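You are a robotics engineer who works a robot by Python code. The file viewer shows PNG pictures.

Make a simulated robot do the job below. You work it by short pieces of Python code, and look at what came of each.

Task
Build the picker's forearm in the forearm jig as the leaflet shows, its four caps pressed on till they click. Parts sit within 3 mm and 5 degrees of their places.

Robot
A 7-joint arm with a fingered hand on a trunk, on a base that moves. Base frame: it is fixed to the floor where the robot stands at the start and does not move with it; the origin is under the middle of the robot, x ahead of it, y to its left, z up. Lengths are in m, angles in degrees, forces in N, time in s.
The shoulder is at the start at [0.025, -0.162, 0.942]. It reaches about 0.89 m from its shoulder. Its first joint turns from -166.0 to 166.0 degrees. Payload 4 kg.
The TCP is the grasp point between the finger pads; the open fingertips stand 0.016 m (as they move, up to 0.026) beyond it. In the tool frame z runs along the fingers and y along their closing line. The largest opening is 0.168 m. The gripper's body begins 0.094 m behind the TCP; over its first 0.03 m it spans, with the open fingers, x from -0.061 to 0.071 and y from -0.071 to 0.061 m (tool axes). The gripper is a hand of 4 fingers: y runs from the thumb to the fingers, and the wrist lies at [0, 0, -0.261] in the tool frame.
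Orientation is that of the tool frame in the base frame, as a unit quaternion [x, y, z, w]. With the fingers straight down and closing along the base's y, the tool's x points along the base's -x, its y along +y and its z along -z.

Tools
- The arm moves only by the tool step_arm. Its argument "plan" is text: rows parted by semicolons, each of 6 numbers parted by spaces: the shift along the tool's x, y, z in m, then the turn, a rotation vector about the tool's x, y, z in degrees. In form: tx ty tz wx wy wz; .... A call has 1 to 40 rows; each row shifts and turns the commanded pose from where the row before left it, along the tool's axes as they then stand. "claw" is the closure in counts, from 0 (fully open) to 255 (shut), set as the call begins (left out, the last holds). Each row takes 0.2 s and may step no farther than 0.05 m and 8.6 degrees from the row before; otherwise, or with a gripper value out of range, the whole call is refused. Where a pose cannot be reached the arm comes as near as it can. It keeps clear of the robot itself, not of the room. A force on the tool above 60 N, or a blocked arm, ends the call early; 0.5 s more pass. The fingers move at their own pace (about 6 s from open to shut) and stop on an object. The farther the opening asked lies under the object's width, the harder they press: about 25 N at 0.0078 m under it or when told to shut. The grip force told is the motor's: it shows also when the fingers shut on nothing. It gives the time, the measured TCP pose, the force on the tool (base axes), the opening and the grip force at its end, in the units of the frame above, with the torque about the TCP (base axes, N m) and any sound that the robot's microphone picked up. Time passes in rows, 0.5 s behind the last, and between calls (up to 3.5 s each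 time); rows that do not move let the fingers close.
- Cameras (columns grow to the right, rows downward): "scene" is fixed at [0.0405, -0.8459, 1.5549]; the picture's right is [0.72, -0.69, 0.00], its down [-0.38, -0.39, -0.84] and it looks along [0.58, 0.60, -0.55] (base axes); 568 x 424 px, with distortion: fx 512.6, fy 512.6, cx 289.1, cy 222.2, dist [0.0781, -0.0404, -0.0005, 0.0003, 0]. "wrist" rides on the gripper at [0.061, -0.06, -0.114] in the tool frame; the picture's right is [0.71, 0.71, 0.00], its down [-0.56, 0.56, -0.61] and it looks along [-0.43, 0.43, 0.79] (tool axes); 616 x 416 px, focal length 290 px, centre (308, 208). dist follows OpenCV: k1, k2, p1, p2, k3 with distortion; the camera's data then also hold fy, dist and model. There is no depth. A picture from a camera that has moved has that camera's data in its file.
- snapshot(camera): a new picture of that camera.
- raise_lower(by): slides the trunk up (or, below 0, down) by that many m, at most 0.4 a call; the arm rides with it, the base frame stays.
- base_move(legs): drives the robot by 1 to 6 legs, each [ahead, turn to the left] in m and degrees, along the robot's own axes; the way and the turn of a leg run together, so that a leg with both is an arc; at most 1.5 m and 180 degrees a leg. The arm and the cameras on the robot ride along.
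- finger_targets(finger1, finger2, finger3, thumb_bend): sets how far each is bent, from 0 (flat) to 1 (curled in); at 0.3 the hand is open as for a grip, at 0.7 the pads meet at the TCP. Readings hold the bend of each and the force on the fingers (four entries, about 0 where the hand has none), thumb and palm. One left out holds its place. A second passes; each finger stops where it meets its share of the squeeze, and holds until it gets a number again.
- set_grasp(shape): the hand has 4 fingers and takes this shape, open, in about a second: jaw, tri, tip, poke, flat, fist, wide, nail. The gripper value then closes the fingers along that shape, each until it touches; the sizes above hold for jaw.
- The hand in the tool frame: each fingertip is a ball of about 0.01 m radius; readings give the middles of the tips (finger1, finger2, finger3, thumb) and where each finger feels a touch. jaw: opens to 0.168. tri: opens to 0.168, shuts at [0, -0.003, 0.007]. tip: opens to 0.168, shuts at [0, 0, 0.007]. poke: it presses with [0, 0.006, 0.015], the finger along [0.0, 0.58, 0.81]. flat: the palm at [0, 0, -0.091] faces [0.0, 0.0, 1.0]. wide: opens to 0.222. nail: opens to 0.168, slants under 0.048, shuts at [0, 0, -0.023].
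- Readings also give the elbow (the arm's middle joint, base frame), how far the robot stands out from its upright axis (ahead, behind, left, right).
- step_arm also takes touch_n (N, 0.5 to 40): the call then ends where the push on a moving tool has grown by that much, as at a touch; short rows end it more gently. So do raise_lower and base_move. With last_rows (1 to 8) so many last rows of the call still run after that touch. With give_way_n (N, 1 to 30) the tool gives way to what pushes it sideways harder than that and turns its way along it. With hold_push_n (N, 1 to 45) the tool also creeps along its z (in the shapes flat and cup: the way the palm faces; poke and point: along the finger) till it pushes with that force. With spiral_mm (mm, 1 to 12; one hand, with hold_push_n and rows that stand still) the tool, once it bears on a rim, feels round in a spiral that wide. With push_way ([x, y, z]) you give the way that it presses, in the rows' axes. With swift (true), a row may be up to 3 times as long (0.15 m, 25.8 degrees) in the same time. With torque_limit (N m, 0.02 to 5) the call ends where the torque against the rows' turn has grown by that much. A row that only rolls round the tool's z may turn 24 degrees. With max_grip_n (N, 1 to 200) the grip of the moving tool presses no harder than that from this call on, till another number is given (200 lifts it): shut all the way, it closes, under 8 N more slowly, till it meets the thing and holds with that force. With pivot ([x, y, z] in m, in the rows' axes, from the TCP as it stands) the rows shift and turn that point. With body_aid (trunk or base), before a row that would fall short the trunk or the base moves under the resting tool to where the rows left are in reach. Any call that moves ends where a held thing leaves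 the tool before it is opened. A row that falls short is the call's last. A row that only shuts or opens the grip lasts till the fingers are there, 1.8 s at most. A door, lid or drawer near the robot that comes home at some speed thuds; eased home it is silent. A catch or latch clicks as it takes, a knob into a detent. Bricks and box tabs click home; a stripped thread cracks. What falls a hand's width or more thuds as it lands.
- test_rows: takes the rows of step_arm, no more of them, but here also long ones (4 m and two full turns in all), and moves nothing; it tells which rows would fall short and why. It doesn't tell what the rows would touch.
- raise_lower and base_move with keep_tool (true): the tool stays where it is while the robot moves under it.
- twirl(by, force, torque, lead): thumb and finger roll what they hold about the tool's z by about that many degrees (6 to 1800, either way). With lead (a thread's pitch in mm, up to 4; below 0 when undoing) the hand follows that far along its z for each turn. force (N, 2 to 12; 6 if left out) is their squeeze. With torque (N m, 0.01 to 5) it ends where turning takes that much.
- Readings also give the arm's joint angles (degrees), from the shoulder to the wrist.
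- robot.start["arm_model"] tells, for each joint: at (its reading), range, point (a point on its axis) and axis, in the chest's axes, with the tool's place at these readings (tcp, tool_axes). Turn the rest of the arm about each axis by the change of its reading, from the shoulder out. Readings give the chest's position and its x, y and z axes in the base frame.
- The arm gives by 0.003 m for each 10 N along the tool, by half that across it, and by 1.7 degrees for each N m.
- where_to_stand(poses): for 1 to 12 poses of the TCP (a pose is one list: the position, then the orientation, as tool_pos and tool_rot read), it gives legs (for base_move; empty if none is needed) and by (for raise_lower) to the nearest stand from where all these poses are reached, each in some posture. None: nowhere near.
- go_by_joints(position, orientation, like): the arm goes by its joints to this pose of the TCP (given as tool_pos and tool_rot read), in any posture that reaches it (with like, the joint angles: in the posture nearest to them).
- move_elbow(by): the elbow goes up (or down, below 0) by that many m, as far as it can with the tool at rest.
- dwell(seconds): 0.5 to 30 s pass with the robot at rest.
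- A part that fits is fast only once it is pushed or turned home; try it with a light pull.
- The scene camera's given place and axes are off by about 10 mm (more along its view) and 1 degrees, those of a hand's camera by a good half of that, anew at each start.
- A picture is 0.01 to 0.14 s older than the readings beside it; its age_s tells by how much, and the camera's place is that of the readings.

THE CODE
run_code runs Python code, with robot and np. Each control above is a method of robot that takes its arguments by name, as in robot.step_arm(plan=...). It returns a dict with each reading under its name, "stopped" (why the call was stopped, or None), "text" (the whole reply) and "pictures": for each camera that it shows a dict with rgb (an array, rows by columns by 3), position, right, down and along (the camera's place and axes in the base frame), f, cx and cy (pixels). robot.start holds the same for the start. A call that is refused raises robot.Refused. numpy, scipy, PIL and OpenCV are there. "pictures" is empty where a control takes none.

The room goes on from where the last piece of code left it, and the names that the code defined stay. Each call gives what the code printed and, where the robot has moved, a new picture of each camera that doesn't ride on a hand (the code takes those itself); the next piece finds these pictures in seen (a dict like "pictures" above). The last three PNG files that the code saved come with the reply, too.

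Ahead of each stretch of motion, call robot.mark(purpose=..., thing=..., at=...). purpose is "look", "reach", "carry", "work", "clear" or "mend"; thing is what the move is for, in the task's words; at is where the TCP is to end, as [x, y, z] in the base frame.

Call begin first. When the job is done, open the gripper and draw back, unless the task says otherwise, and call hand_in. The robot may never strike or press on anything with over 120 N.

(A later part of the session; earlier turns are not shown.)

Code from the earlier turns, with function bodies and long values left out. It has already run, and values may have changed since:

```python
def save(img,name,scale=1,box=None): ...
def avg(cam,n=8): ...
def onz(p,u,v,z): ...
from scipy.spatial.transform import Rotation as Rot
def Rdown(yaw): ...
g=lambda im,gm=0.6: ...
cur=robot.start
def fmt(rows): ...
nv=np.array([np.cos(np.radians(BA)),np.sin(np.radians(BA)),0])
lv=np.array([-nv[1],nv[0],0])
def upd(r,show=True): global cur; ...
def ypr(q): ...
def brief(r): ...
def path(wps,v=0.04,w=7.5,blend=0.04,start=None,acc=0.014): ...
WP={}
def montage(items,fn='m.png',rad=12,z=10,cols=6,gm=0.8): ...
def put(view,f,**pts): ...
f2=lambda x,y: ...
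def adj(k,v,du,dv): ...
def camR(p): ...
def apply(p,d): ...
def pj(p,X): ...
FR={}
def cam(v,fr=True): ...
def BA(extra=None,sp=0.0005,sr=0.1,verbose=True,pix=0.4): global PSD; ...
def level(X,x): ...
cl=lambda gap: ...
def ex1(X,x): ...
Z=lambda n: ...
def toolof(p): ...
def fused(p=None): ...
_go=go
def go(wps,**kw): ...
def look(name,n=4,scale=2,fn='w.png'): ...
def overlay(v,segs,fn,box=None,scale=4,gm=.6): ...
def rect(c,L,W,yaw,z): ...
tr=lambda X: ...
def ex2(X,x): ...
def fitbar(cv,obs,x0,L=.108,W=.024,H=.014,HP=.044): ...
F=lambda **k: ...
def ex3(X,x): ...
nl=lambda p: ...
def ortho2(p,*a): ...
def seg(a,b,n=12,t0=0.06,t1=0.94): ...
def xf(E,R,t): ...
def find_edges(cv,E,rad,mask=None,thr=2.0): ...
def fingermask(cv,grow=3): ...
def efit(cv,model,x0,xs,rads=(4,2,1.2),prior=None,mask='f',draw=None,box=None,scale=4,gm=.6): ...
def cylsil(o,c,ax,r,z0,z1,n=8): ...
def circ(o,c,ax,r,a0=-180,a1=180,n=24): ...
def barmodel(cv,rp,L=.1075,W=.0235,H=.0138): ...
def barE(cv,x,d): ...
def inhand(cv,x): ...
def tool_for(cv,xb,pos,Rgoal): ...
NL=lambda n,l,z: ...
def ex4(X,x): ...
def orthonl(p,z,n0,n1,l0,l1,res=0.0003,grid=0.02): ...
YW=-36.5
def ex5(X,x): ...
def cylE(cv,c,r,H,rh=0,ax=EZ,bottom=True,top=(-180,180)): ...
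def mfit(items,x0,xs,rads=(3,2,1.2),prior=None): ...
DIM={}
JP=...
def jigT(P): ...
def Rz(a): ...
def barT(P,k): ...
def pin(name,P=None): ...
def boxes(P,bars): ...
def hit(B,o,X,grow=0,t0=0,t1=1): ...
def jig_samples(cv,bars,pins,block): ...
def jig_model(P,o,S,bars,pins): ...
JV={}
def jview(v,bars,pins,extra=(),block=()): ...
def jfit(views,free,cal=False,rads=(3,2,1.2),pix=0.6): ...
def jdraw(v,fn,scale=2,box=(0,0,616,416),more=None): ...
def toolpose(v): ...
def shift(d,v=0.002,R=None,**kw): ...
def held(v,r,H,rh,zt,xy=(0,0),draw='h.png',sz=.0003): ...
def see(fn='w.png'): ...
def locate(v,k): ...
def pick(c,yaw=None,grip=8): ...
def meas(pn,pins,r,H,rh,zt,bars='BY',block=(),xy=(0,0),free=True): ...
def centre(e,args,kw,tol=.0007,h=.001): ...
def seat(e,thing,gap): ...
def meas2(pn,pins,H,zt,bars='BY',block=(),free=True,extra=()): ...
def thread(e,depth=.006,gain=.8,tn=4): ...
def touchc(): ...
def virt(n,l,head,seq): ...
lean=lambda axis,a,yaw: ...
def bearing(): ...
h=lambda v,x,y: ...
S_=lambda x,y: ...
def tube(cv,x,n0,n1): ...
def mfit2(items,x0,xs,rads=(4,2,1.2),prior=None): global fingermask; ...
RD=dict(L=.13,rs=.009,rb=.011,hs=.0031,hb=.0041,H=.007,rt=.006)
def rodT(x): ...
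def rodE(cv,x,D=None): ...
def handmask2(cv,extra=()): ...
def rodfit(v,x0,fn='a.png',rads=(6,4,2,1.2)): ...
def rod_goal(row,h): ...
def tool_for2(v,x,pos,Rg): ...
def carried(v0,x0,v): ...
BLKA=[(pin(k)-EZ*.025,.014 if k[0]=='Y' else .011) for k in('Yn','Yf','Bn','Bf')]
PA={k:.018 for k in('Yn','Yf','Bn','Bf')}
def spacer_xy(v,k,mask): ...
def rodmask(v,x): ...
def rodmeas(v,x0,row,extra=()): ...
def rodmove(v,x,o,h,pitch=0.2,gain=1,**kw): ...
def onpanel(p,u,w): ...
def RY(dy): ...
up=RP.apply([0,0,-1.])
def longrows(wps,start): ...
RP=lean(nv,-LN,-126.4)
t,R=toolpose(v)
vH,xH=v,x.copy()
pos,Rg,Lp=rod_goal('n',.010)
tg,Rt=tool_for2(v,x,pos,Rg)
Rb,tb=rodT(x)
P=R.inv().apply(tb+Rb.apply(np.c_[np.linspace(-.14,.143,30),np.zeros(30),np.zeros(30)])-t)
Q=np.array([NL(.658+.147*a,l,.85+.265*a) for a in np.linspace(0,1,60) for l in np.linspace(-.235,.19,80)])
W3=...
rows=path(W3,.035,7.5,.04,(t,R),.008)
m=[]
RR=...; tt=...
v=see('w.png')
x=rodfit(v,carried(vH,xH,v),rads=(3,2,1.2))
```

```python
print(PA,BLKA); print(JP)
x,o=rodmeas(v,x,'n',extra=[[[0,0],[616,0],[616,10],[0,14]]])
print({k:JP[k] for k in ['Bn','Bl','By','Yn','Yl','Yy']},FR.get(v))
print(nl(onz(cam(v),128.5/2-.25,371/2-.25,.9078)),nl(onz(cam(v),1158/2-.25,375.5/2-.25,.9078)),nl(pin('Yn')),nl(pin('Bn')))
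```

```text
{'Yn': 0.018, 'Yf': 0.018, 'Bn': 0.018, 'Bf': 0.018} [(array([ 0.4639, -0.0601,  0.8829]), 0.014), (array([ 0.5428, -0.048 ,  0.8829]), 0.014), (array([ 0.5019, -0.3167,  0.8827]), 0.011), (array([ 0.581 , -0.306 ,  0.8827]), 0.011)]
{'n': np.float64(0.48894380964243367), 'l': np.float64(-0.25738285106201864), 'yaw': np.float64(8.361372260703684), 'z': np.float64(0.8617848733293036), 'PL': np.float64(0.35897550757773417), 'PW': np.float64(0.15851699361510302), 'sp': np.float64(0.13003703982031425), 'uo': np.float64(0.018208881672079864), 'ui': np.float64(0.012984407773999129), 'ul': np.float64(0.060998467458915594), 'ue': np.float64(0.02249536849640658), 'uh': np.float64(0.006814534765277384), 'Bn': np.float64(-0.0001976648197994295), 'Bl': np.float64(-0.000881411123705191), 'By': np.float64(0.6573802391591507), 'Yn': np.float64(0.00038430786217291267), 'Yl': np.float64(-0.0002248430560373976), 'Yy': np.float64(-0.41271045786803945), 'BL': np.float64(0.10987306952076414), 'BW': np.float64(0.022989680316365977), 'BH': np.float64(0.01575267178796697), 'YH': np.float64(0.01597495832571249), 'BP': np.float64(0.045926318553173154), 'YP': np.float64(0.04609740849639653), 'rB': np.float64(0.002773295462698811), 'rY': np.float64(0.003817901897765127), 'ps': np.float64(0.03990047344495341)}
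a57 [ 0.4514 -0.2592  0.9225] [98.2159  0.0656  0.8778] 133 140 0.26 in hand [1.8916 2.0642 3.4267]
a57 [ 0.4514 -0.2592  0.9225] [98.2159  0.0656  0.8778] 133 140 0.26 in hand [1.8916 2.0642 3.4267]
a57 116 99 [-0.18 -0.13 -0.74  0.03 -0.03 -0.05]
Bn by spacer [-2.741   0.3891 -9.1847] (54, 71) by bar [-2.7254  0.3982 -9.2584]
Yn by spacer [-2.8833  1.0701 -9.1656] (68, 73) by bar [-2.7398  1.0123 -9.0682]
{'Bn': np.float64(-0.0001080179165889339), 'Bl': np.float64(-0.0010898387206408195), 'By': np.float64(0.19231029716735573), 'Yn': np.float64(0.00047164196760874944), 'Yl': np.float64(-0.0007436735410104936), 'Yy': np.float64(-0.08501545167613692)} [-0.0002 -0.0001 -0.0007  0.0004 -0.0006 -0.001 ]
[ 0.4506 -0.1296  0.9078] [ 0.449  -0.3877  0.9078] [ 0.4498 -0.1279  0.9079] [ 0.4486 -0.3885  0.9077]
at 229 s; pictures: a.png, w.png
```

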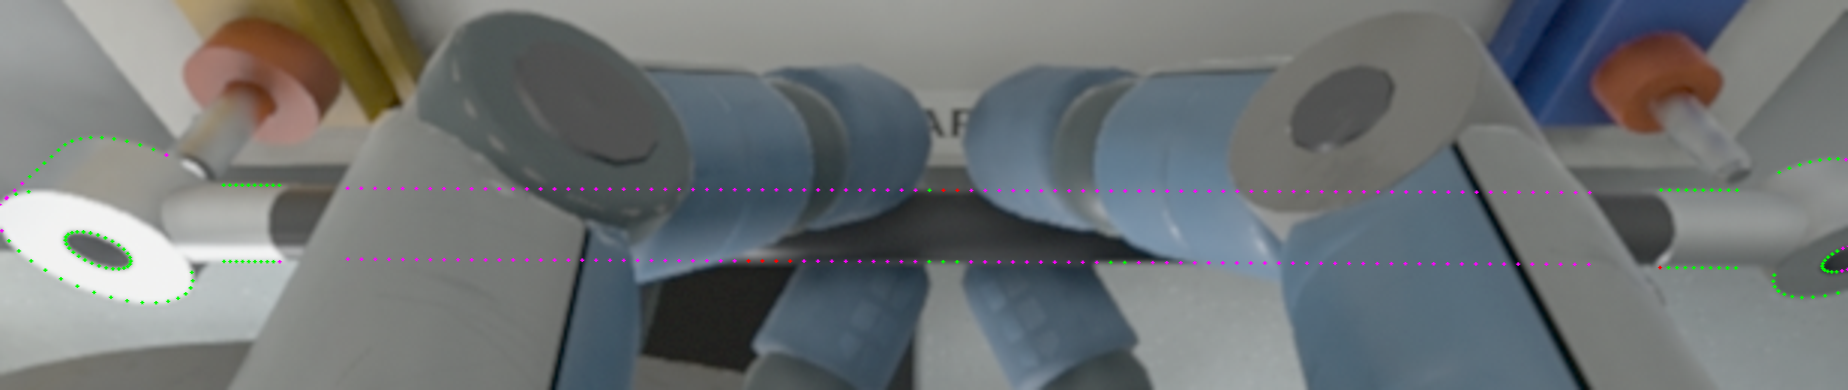

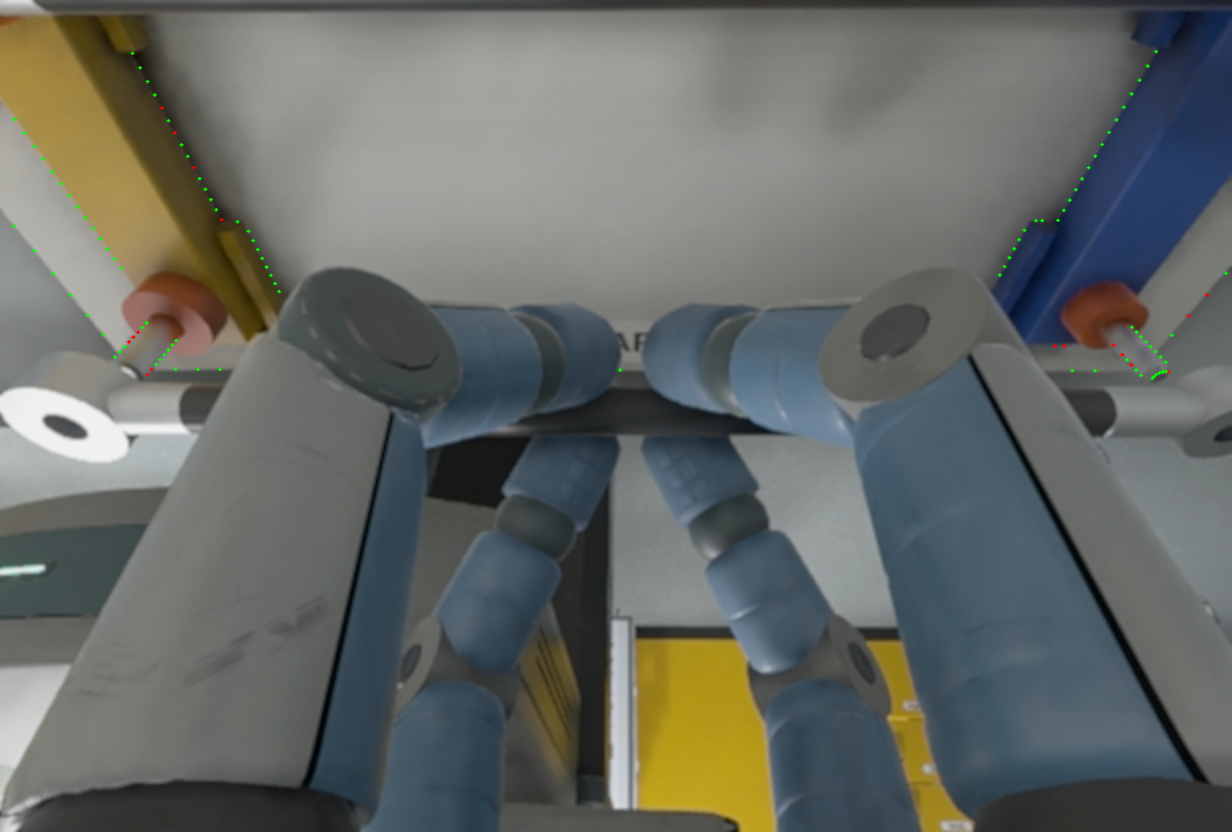

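```python
st,tg,Rt=rodmove(v,x,o,.002,pitch=0.0,gain=.8)
_go([(tg,Rt)],start=st,v=.003,test=False)
v0,x0=v,x;v=see(None);TOPM=[[[0,0],[616,0],[616,10],[0,14]]];x,o=rodmeas(v,carried(v0,x0,v),'n',extra=TOPM)
```

```text
t 230.2 pos [0.4812, -0.1864, 0.9203] ypr [142.8  -5.8   5. ] F [0.5, 0.6, -0.6] M [0.02, -0.01, -0.01] gap 0.0206 grip 12.2 stop None {'touch': [[0.0123, 0.004, 0.0039], [0.0047, 0.0133, 0.0035], [-0.0137, -0.0046, 0.0038], [-0.005, -0.0135, 0.0045]], "joints allow a turn about the tool's z of": [30.0, -310.0]}
a58 [ 0.4481 -0.2581  0.9168] [98.0582  0.116  -0.0364] 130 139 0.26 in hand [1.7927 1.9894 3.392 ]
a58 [ 0.4481 -0.2581  0.9168] [98.058   0.1157 -0.0387] 129 138 0.27 in hand [1.7937 1.9894 3.3921]
a58 102 88 [-0.42 -0.18 -0.16  0.03 -0.05 -0.05]
Bn by spacer [ 1.459  -1.0466 -3.1416] (51, 64) by bar [ 0.836  -0.731  -3.2153]
Yn by spacer [ 0.1719 -0.242  -2.9532] (64, 67) by bar [ 0.3014 -0.4515 -2.8558]
at 230 s; pictures: scene, a.png, w.png
```

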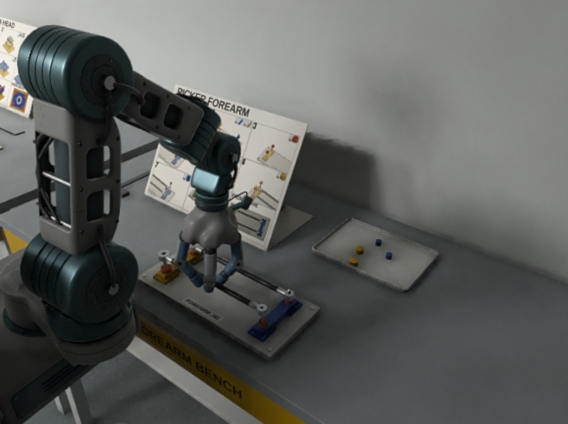

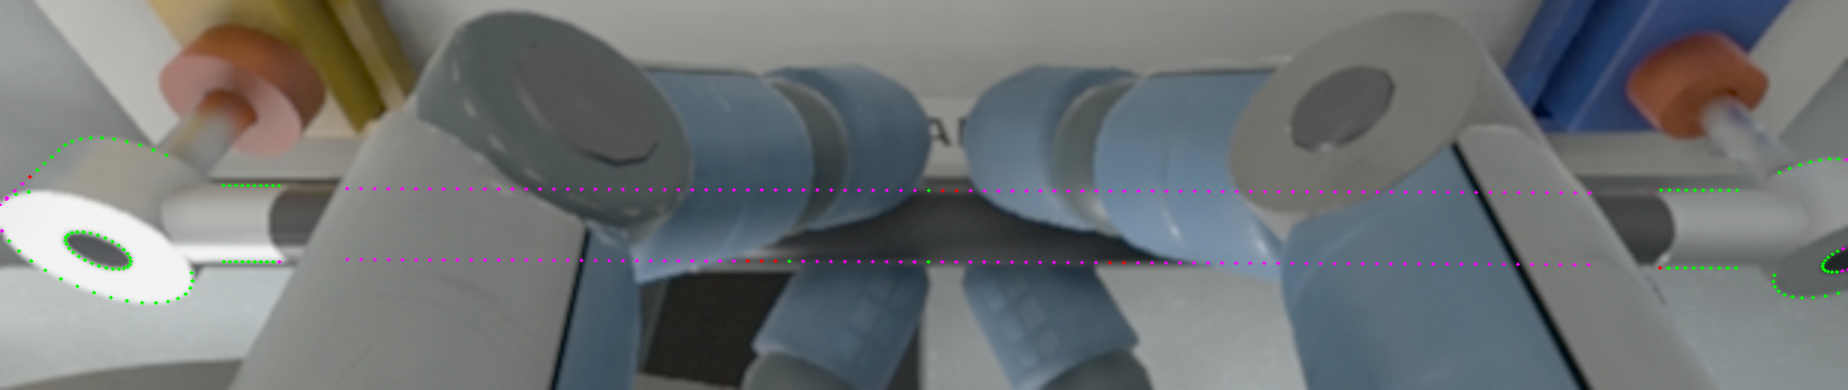

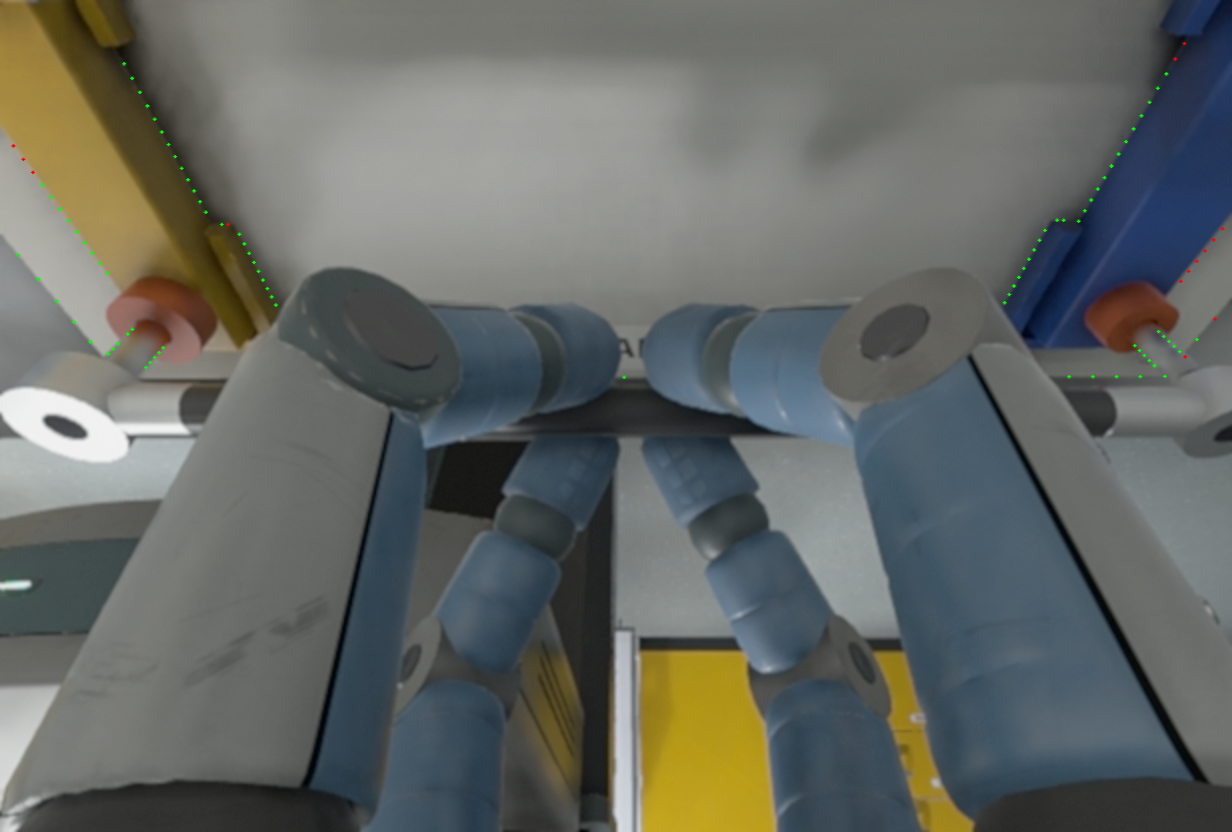

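```python
t,R=fused();R2=Rot.from_euler('z',.15,degrees=True)*R;tg=t+nv*.0006-lv*.0005
go([(tg+[0,0,-.002],R2),(tg+[0,0,-.009],R2)],v=.001,blend=.0005,touch_n=3,test=False,extra=2)
v0,x0=v,x;v=see(None);x,o=rodmeas(v,carried(v0,x0,v),'n')
```

```text
t 233.1 pos [0.4828, -0.1863, 0.9113] ypr [142.8  -5.7   5.1] F [0.1, 0.9, 0.1] M [-0.08, 0.0, -0.01] gap 0.0206 grip 11.5 stop None {'mean force': [0.07, 1.23, 0.31], 'touch': [[0.0118, 0.0041, 0.002], [0.0048, 0.0134, 0.0032], [-0.0129, -0.0042, 0.0039], [-0.0046, -0.0129, 0.0038]], "joints allow a turn about the tool's z of": [30.0, -310.0]}
a59 [ 0.4467 -0.2579  0.9068] [97.5605  1.0821  0.1206] 106 125 0.31 in hand [0.1421 3.0199 5.4832]
a59 [ 0.4466 -0.258   0.9068] [97.522   1.0579  0.0064] 103 120 0.3 in hand [0.1867 3.0925 5.4832]
a59 82 71 [-0.53  0.28 -0.45 -0.02 -0.06 -0.04]
Bn by spacer [ 4.1768 -1.204   4.1428] (51, 60) by bar [ 4.9686 -0.0885  4.0691]
Yn by spacer [ 0.5268 -0.3575  8.6267] (42, 43) by bar [ 0.8346 -0.6461  8.7241]
at 233 s; pictures: scene, a.png, w.png
```

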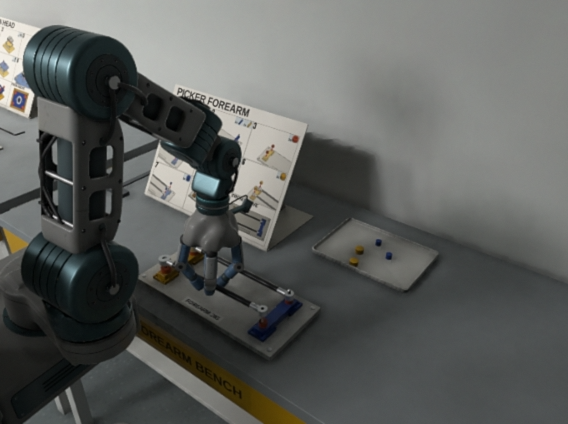

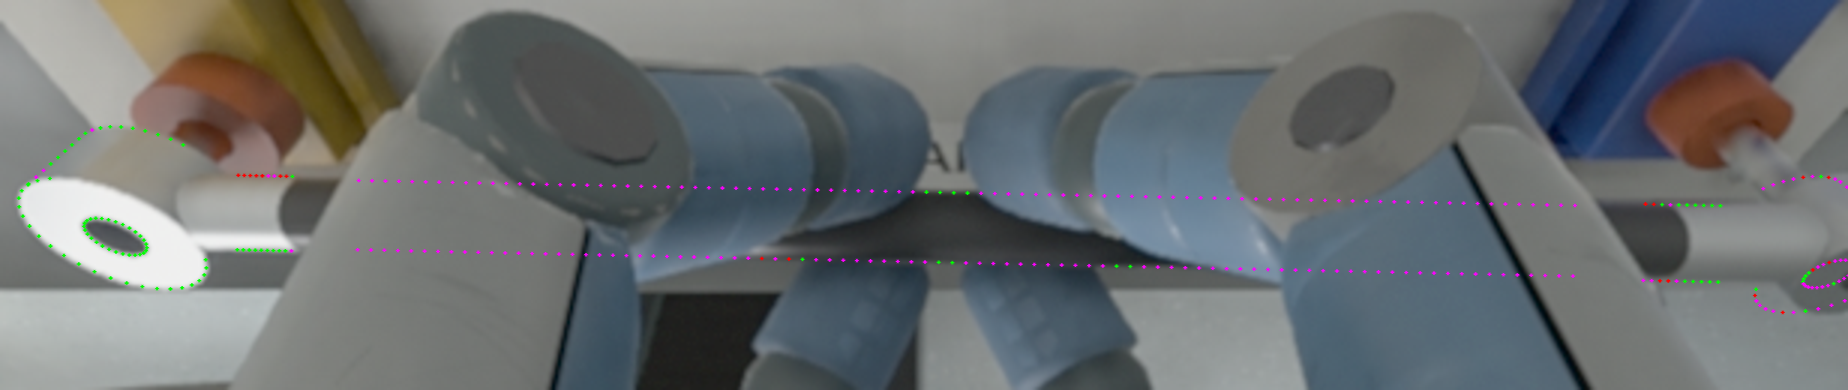

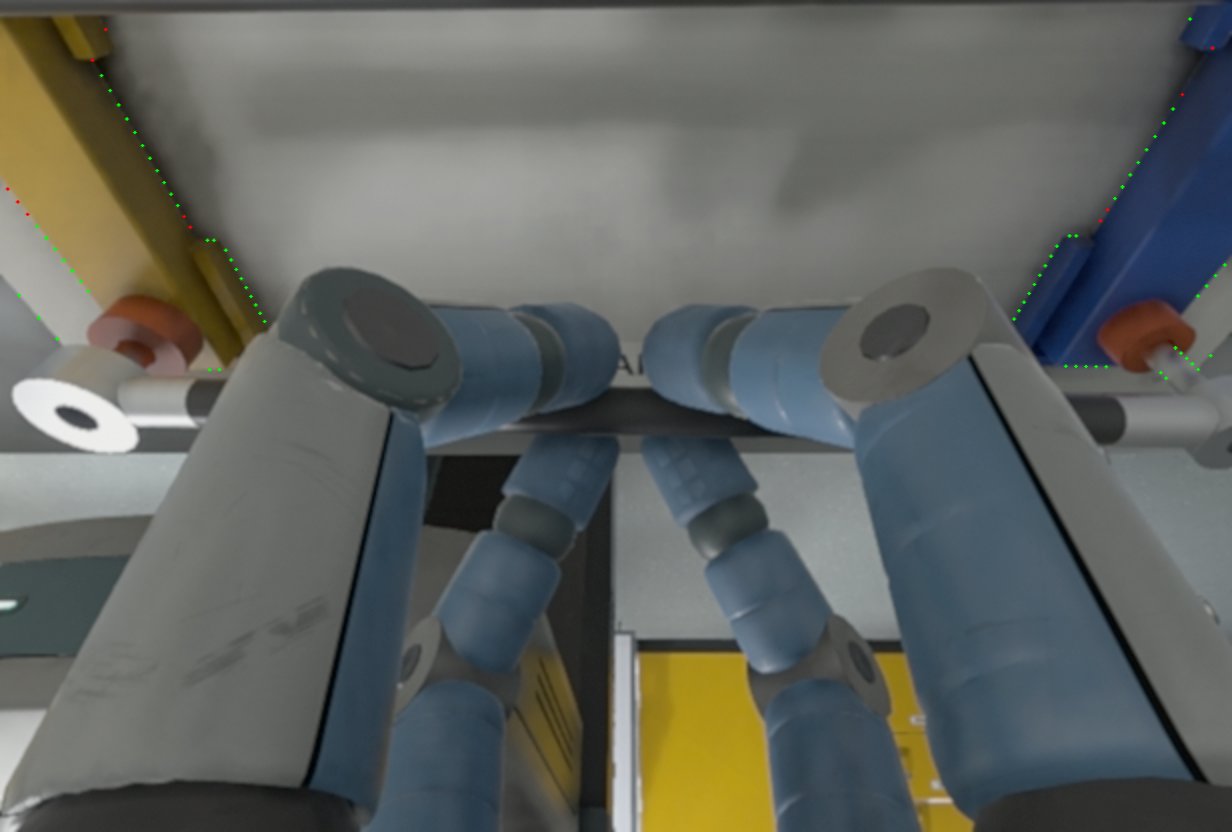

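```python
xs=carried(v0,x0,v)
for p0 in (1.6,2.0,2.4):
    xi=xs.copy();xi[4]=p0;xx=rodfit(v,xi,rads=(3,2,1.2))
xi=xs.copy();xi[4]=2.0;x=rodfit(v,xi,rads=(3,2,1.2))
def rodoff(v,x,row):
    Rb,tb=rodT(x);out={}
    for k,s in(('B'+row,-1),('Y'+row,1)):
        p,i=spacer_xy(v,k,JV[v]['mask']);e=tb+Rb.apply([s*.13,0,-RD['H']]);print(k,'by spacer',nl(p-e)*1e3,i,'by bar',nl(pin(k)-e)*1e3,nl(p),nl(pin(k)));out[k[0]]=(p,e)
    return out
o=rodoff(v,x,'n')
def wavg(n=10): return np.mean([robot.snapshot(camera='wrist')['pictures']['wrist']['rgb'] for _ in range(n)],0).round().astype(np.uint8)
A=wavg()
save(np.hstack([g(WP['a58']['rgb'],.7)[130:250,516:616],g(A,.7)[130:250,516:616]]),'b.png',7)
im=avg('scene',12);im=im['rgb'] if isinstance(im,dict) else im
save(g(im,.7),'c.png',8,(140,235,320,355))
```

```text
a59 [ 0.449  -0.2579  0.9093] [98.3412  1.7153 -0.1757] 109 123 0.31 in hand [1.9061 2.0494 3.1918]
a59 [ 0.449  -0.2579  0.9093] [98.3288  1.7043 -0.1411] 108 123 0.3 in hand [1.9223 2.0784 3.1942]
a59 [ 0.449  -0.2579  0.9093] [98.3378  1.7095 -0.1039] 107 122 0.3 in hand [1.9082 2.0648 3.1948]
a59 [ 0.449  -0.2579  0.9093] [98.3288  1.7043 -0.1411] 108 123 0.3 in hand [1.9223 2.0784 3.1942]
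Bn by spacer [ 0.0777 -0.6007  0.5095] (51, 60) by bar [0.8695 0.5148 0.4358] [ 0.4487 -0.3886  0.9078] [ 0.4495 -0.3875  0.9077]
Yn by spacer [0.1387 0.2846 8.2422] (42, 43) by bar [ 0.4465 -0.0041  8.3396] [ 0.4495 -0.1279  0.9078] [ 0.4498 -0.1281  0.9079]
at 233 s; pictures: a.png, b.png, c.png
```

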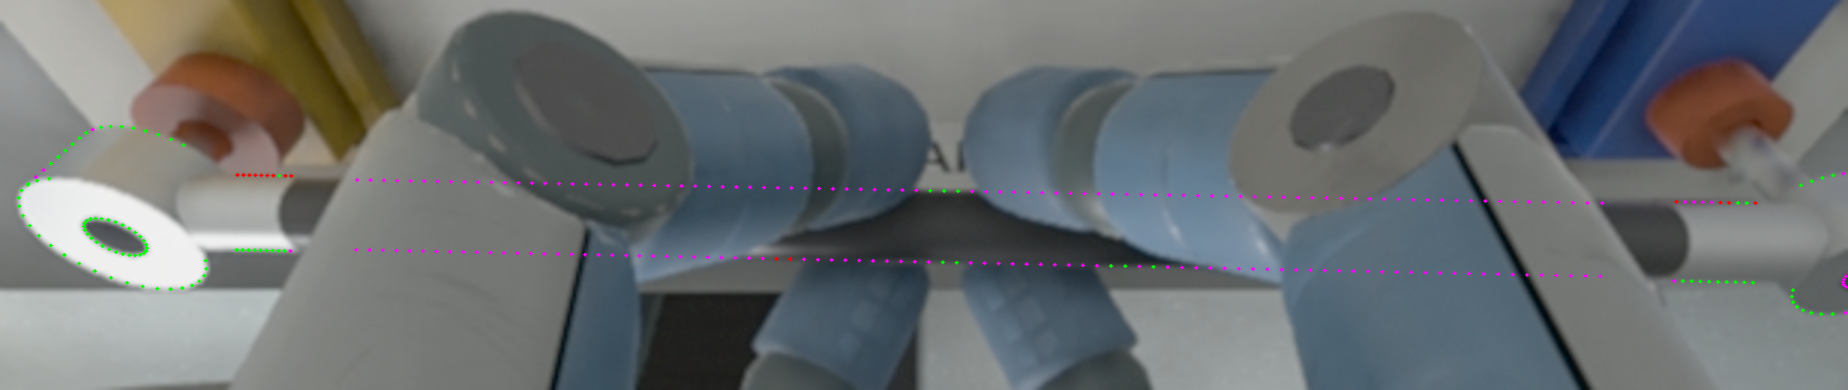

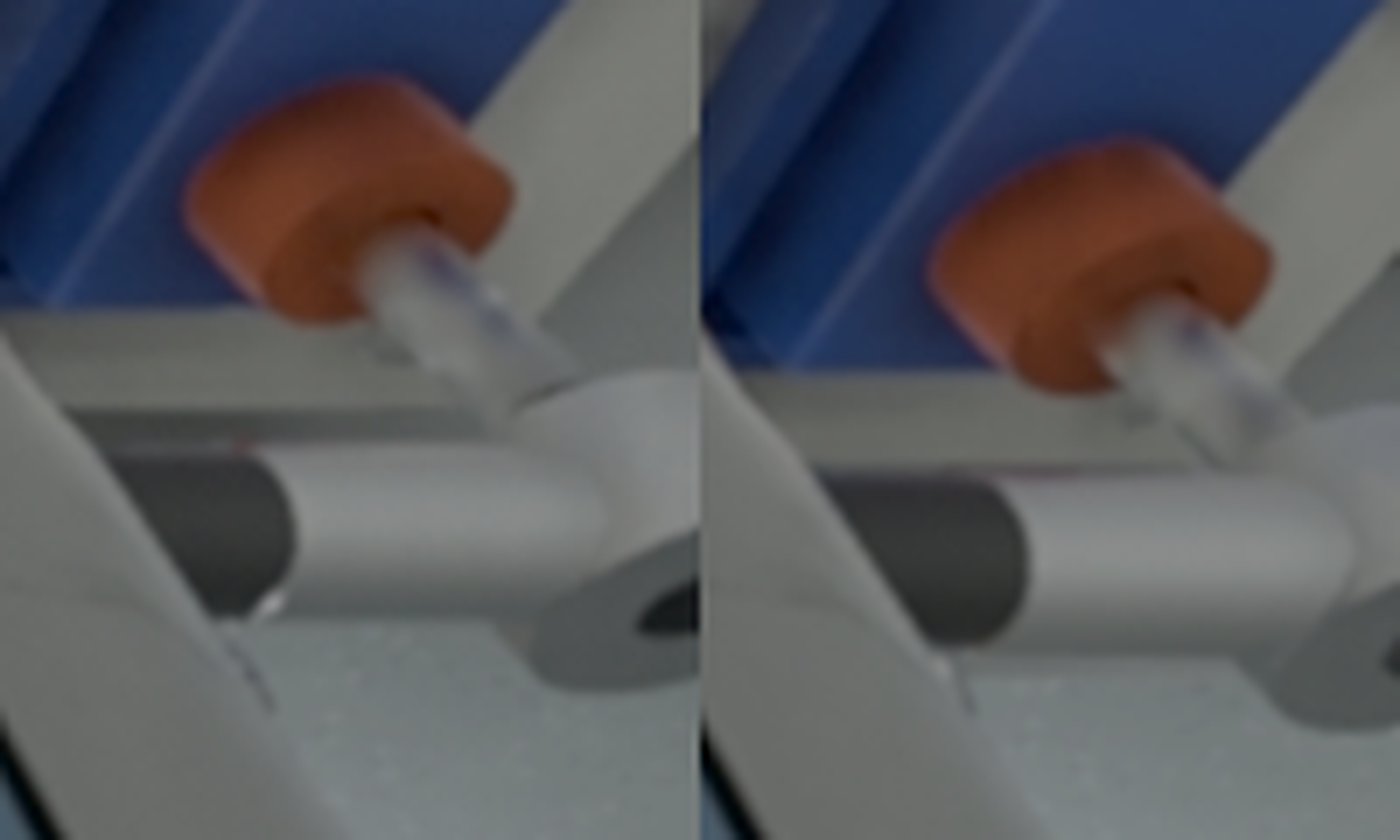

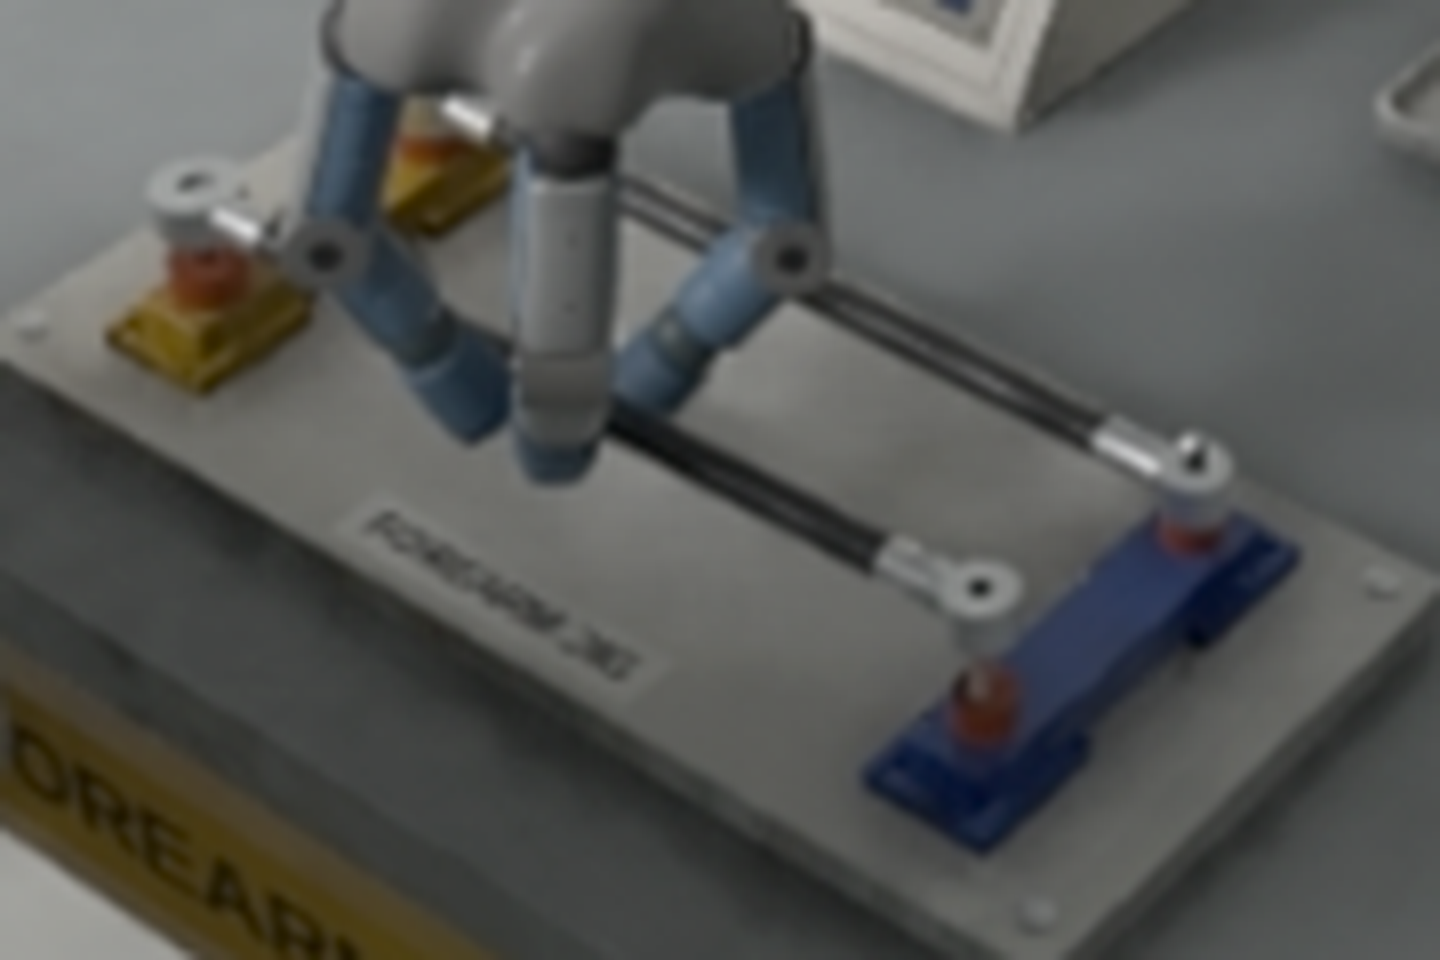

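```python
t,R=fused();R2=Rot.from_rotvec(nv*.6,degrees=True)*R
go([(t+lv*.0014,R2),(t+lv*.0002+[0,0,-.0008],R2)],v=.0005,blend=.0001,test=False,extra=2)
v0,x0=v,x;v=see('w.png');print(nl(toolpose(v)[0]))
for p0 in (-.6,.5,1.7):
    xi=carried(v0,x0,v);xi[4]=p0;xx=rodfit(v,xi,None,rads=(3,2,1.2))
```

```text
t 235.2 pos [0.4825, -0.1863, 0.9111] ypr [143.1  -6.2   4.6] F [-0.9, 0.0, -0.1] M [0.0, 0.0, 0.01] gap 0.0204 grip 12.4 stop None {'mean force': [-0.19, -0.34, -0.44], 'touch': [[0.0117, 0.0039, 0.0038], [0.0047, 0.0125, 0.0039], [-0.0129, -0.005, 0.0041], [-0.0051, -0.0136, 0.0046]], "joints allow a turn about the tool's z of": [30.0, -310.0]}
[ 0.4496 -0.2556  0.9108]
a60 [ 0.449  -0.2586  0.9076] [98.2775  0.13   -0.3729] 123 134 0.24 in hand [2.0814 2.2401 3.2335]
a60 [ 0.449  -0.2586  0.9076] [98.2686  0.1232 -0.3834] 125 139 0.24 in hand [2.096  2.2576 3.235 ]
a60 [ 0.4484 -0.2592  0.9071] [98.012   1.7262  1.3749] 43 54 0.33 in hand [2.162  3.1123 3.7788]
at 235 s; pictures: scene, w.png
```

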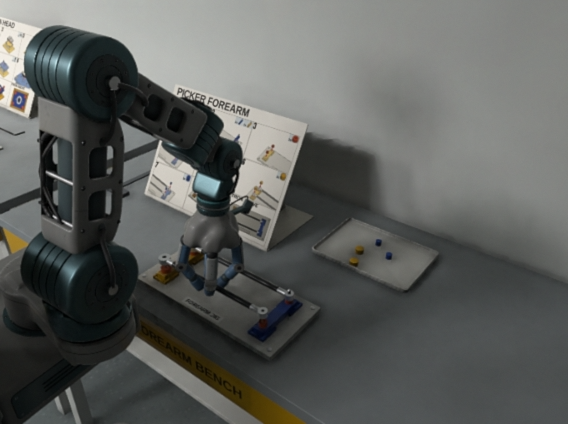

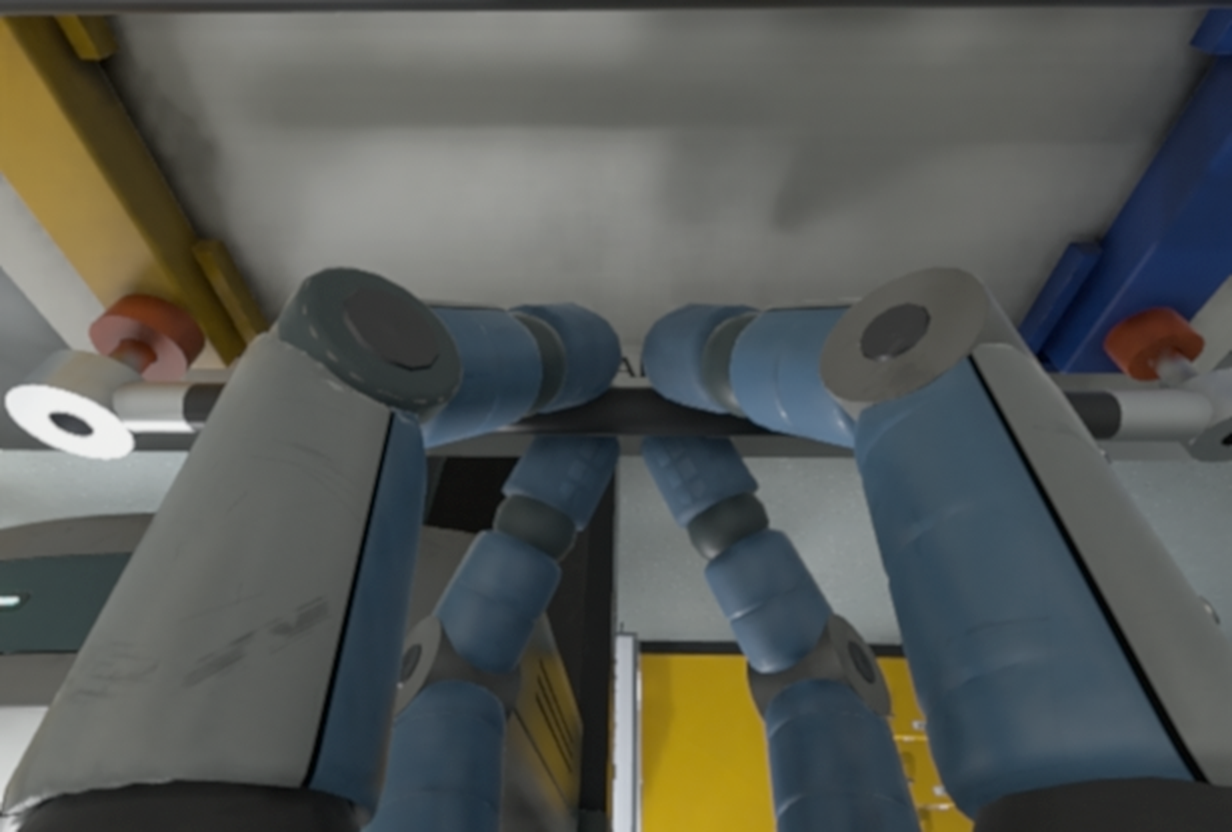

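```python
xi=carried(v0,x0,v);xi[4]=.2;x=rodfit(v,xi,None,rads=(3,2,1.2))
shift([0,0,-0.0155],v=0.003,touch_n=6,give_way_n=2)
v0,x0=v,x;v=see('w.png');print(nl(toolpose(v)[0]));x=rodfit(v,carried(v0,x0,v),None,rads=(3,2,1.2))
```

```text
a60 [ 0.449  -0.2586  0.9076] [98.2687  0.1233 -0.3828] 125 139 0.24 in hand [2.0955 2.2573 3.2352]
t 236.7 pos [0.4824, -0.1862, 0.8954] ypr [143.1  -6.2   4.6] F [-0.2, 0.2, 4.1] M [-0.03, 0.02, -0.01] gap 0.0205 grip 12.3 stop None {'touch': [[0.0121, 0.004, 0.0026], [0.0046, 0.0141, 0.0045], [-0.0121, -0.0048, 0.0031], [-0.0052, -0.0113, 0.003]], "joints allow a turn about the tool's z of": [30.0, -310.0]}
[ 0.4494 -0.2556  0.896 ]
a61 [ 0.4487 -0.259   0.8933] [98.238  -0.0841  1.5577] 114 125 0.31 in hand [2.1967 2.6911 2.6956]
at 237 s; pictures: scene, w.png
```

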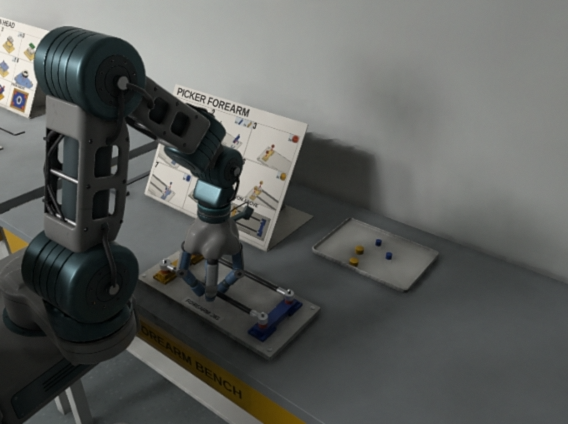

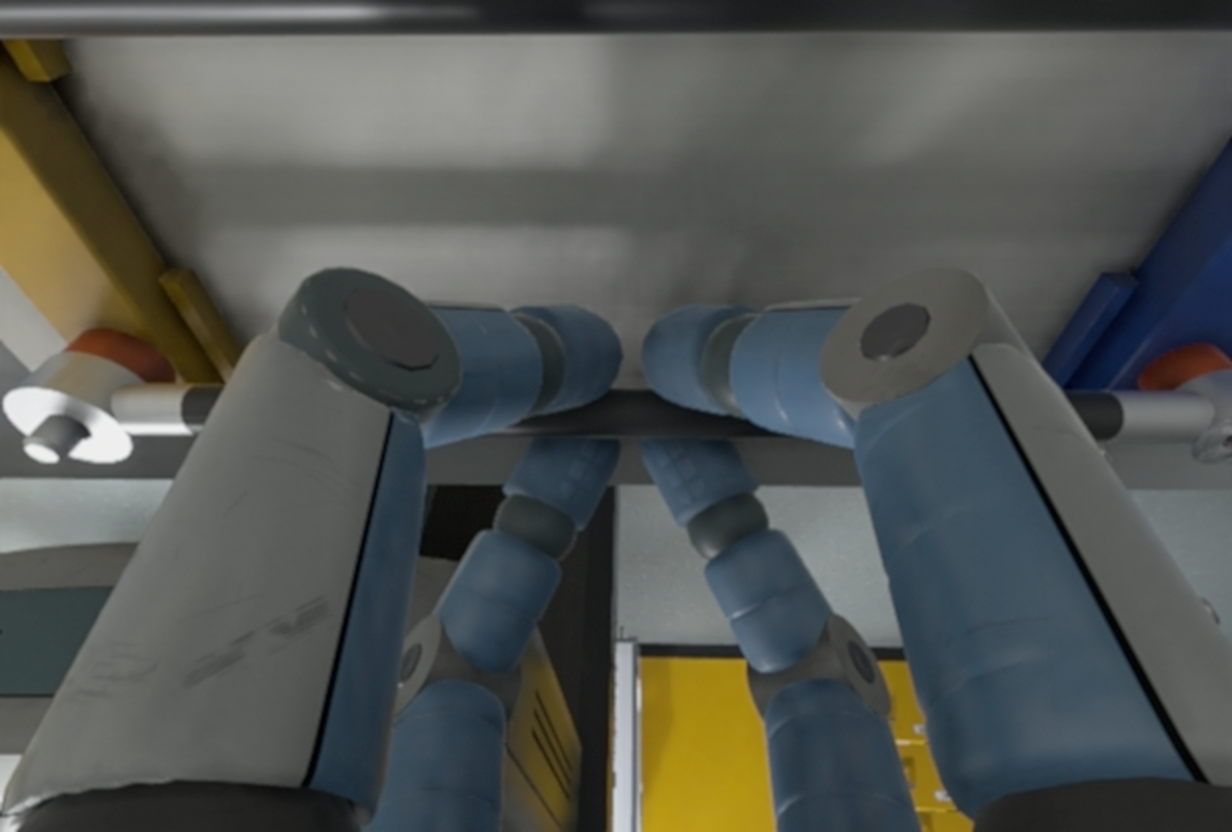

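```python
t,R=fused();u2=R.apply([0,0,-1.])
robot.mark(purpose='clear',thing='second rod',at=list(t+u2*.045))
upd(robot.step_arm(plan=Z(1),claw=cl(.0316)))
go([(t+u2*.045,R)],v=.016,test=False)
v=see('a.png')
c=DIM['y1'][:2]
robot.mark(purpose='reach',thing='first yellow cap',at=[c[0],c[1],.872])
go([(NL(.56,-.35,.965),Rdown(-155)),(NL(.745,-.395,.93),Rdown(-55)),([c[0],c[1],.893],Rdown(YW))],w=8.4,acc=.016)
v=see('w.png');c=locate(v,'y1')
```

```text
t 238.4 pos [0.4824, -0.1863, 0.8953] ypr [143.1  -6.2   4.6] F [0.3, 0.7, 0.0] M [0.01, -0.01, 0.0] gap 0.0308 grip 0.0 stop None {'mean force': [0.15, -0.1, 0.31], "joints allow a turn about the tool's z of": [30.0, -310.0]}
t 239.6 pos [0.4898, -0.1869, 0.9401] ypr [143.   -6.2   4.4] F [0.0, -0.6, -0.4] M [0.0, -0.02, 0.01] gap 0.0316 grip 0.0 stop None {"joints allow a turn about the tool's z of": [30.0, -310.0]}
t 244.8 pos [0.8305, -0.2804, 0.8897] ypr [-36.5   0.4  -0.4] F [-0.2, 0.5, -0.6] M [0.01, -0.02, -0.01] gap 0.0316 grip 0.0 stop None {"joints allow a turn about the tool's z of": [240.0, -110.0]}
y1 at [ 0.8323 -0.2801] shift [-0.7956  0.0867] 26 47 tool [ 0.8312 -0.2802  0.8907]
at 245 s; pictures: scene, a.png, w.png, h.png
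```

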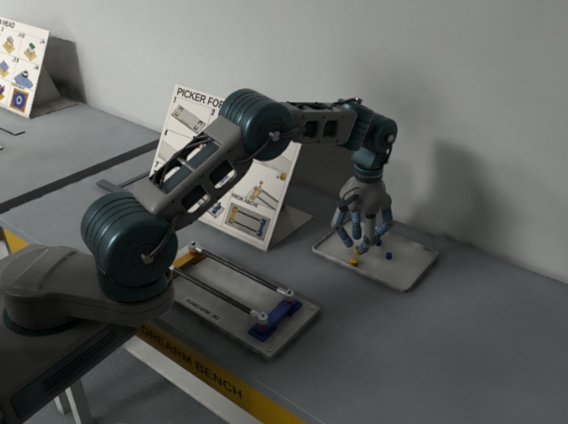

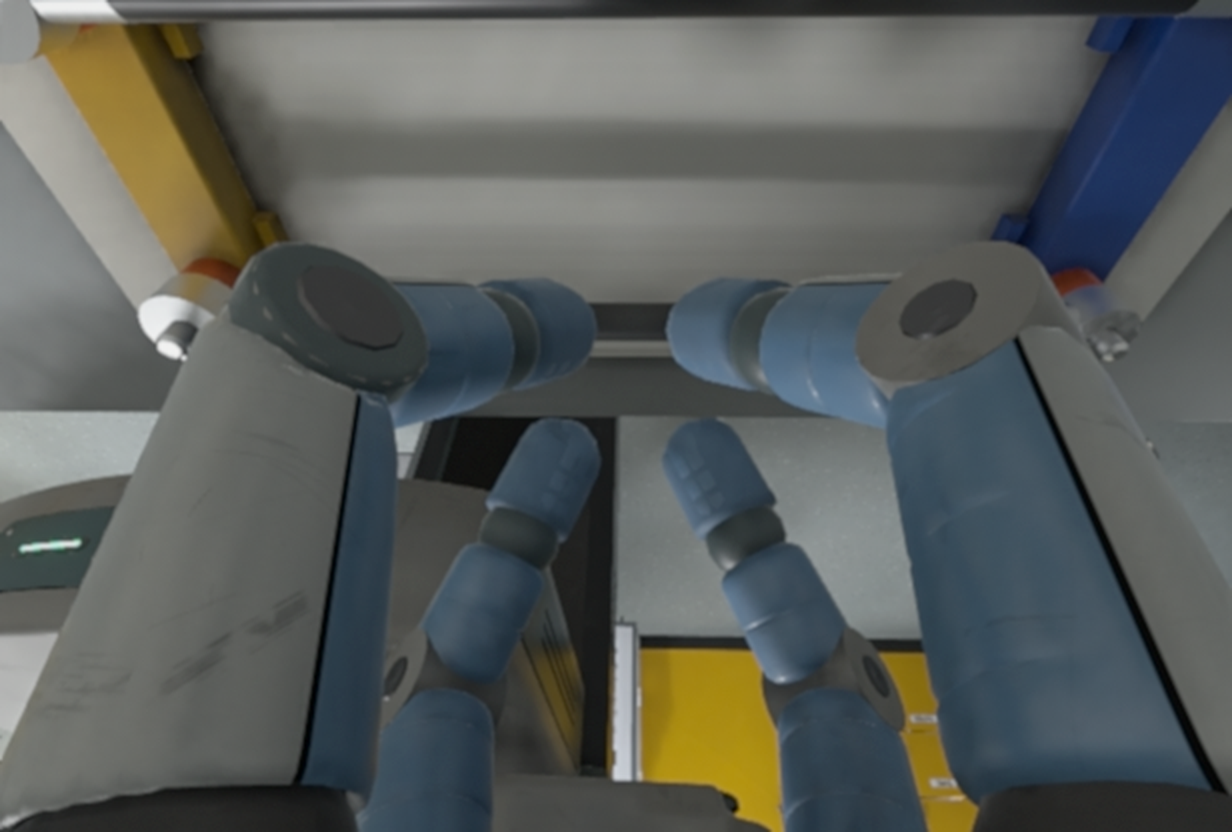

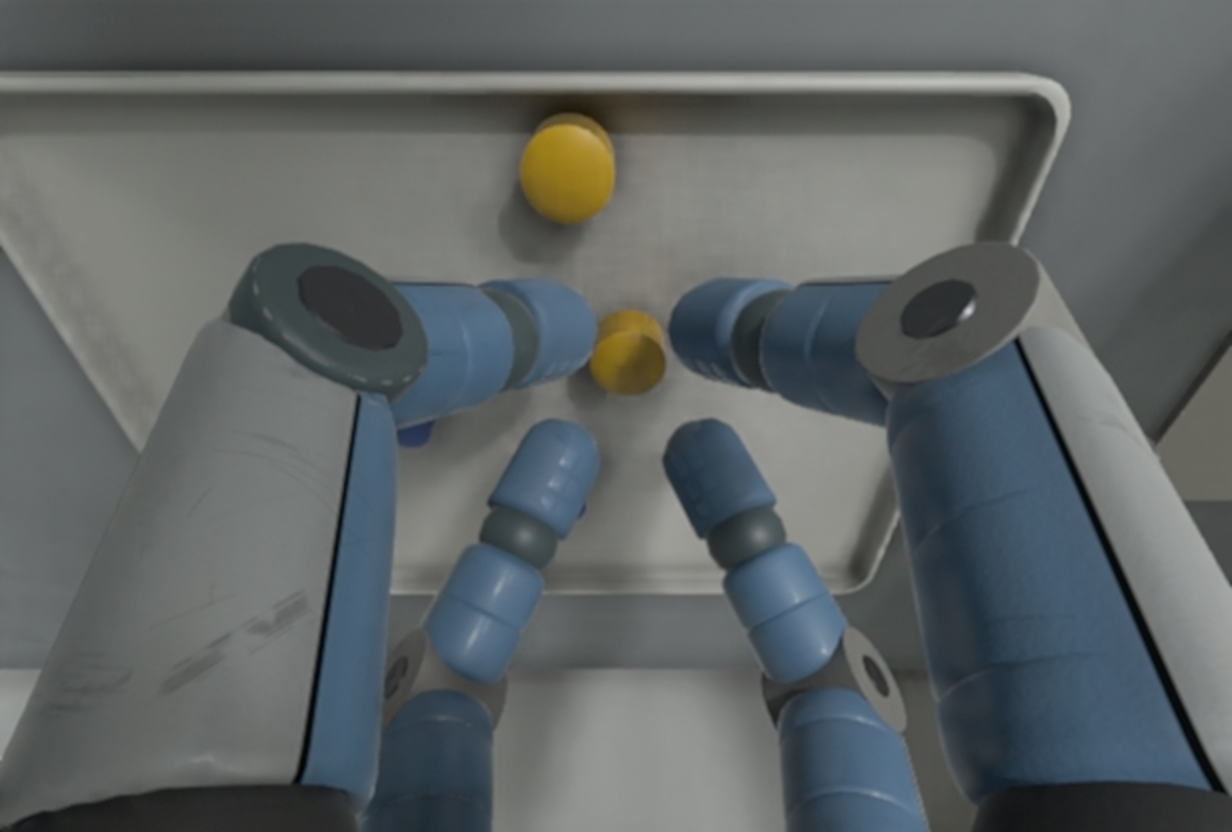

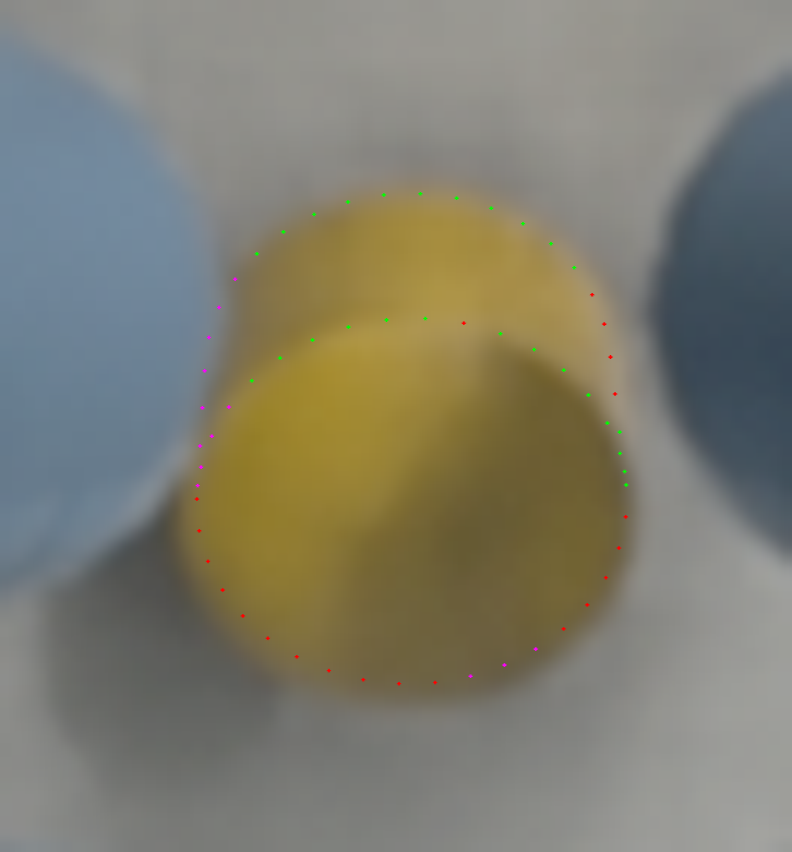

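```python
print(DIM['y1'],DIM['y2'],DIM['b1'],DIM['b2'])
cv=cam(v);cv['tips']=WP[v]['tips']
for k,fn in(('y1','h.png'),('y2','a.png')):
    D=DIM[k];xx,i=efit(cv,lambda x:cylE(cv,[x[0],x[1],.8536],x[2],x[3],0),[D[0],D[1],.0105,.012],[.001]*4,rads=(4,3,1.5),draw=fn);print(k,xx,nl(np.r_[xx[:2],0]),i['inl'],i['n'])
for u in (300,570,900): print(nl(onz(cv,u/2,93/2,.8606)),nl(onz(cv,u/2,72/2,.8606)))
```

```text
[ 0.8331 -0.2802  0.8538  0.0094  0.0113  0.    ] [ 0.7884 -0.3002  0.8536  0.0098  0.0115  0.    ] [ 0.8889 -0.2919  0.8536  0.0067  0.0116  0.    ] [ 0.8641 -0.3393  0.8536  0.0068  0.0116  0.    ]
y1 [ 0.8328 -0.2801  0.0099  0.0116] [ 0.7823 -0.4002  0.    ] 45 48
y2 [ 0.7879 -0.3003  0.0099  0.0121] [ 0.7349 -0.4134  0.    ] 55 58
[ 0.7201 -0.4671  0.8606] [ 0.7164 -0.4658  0.8606]
[ 0.7203 -0.4123  0.8606] [ 0.7166 -0.4121  0.8606]
[ 0.7205 -0.3453  0.8606] [ 0.7168 -0.3463  0.8606]
at 245 s; pictures: h.png, a.png
```

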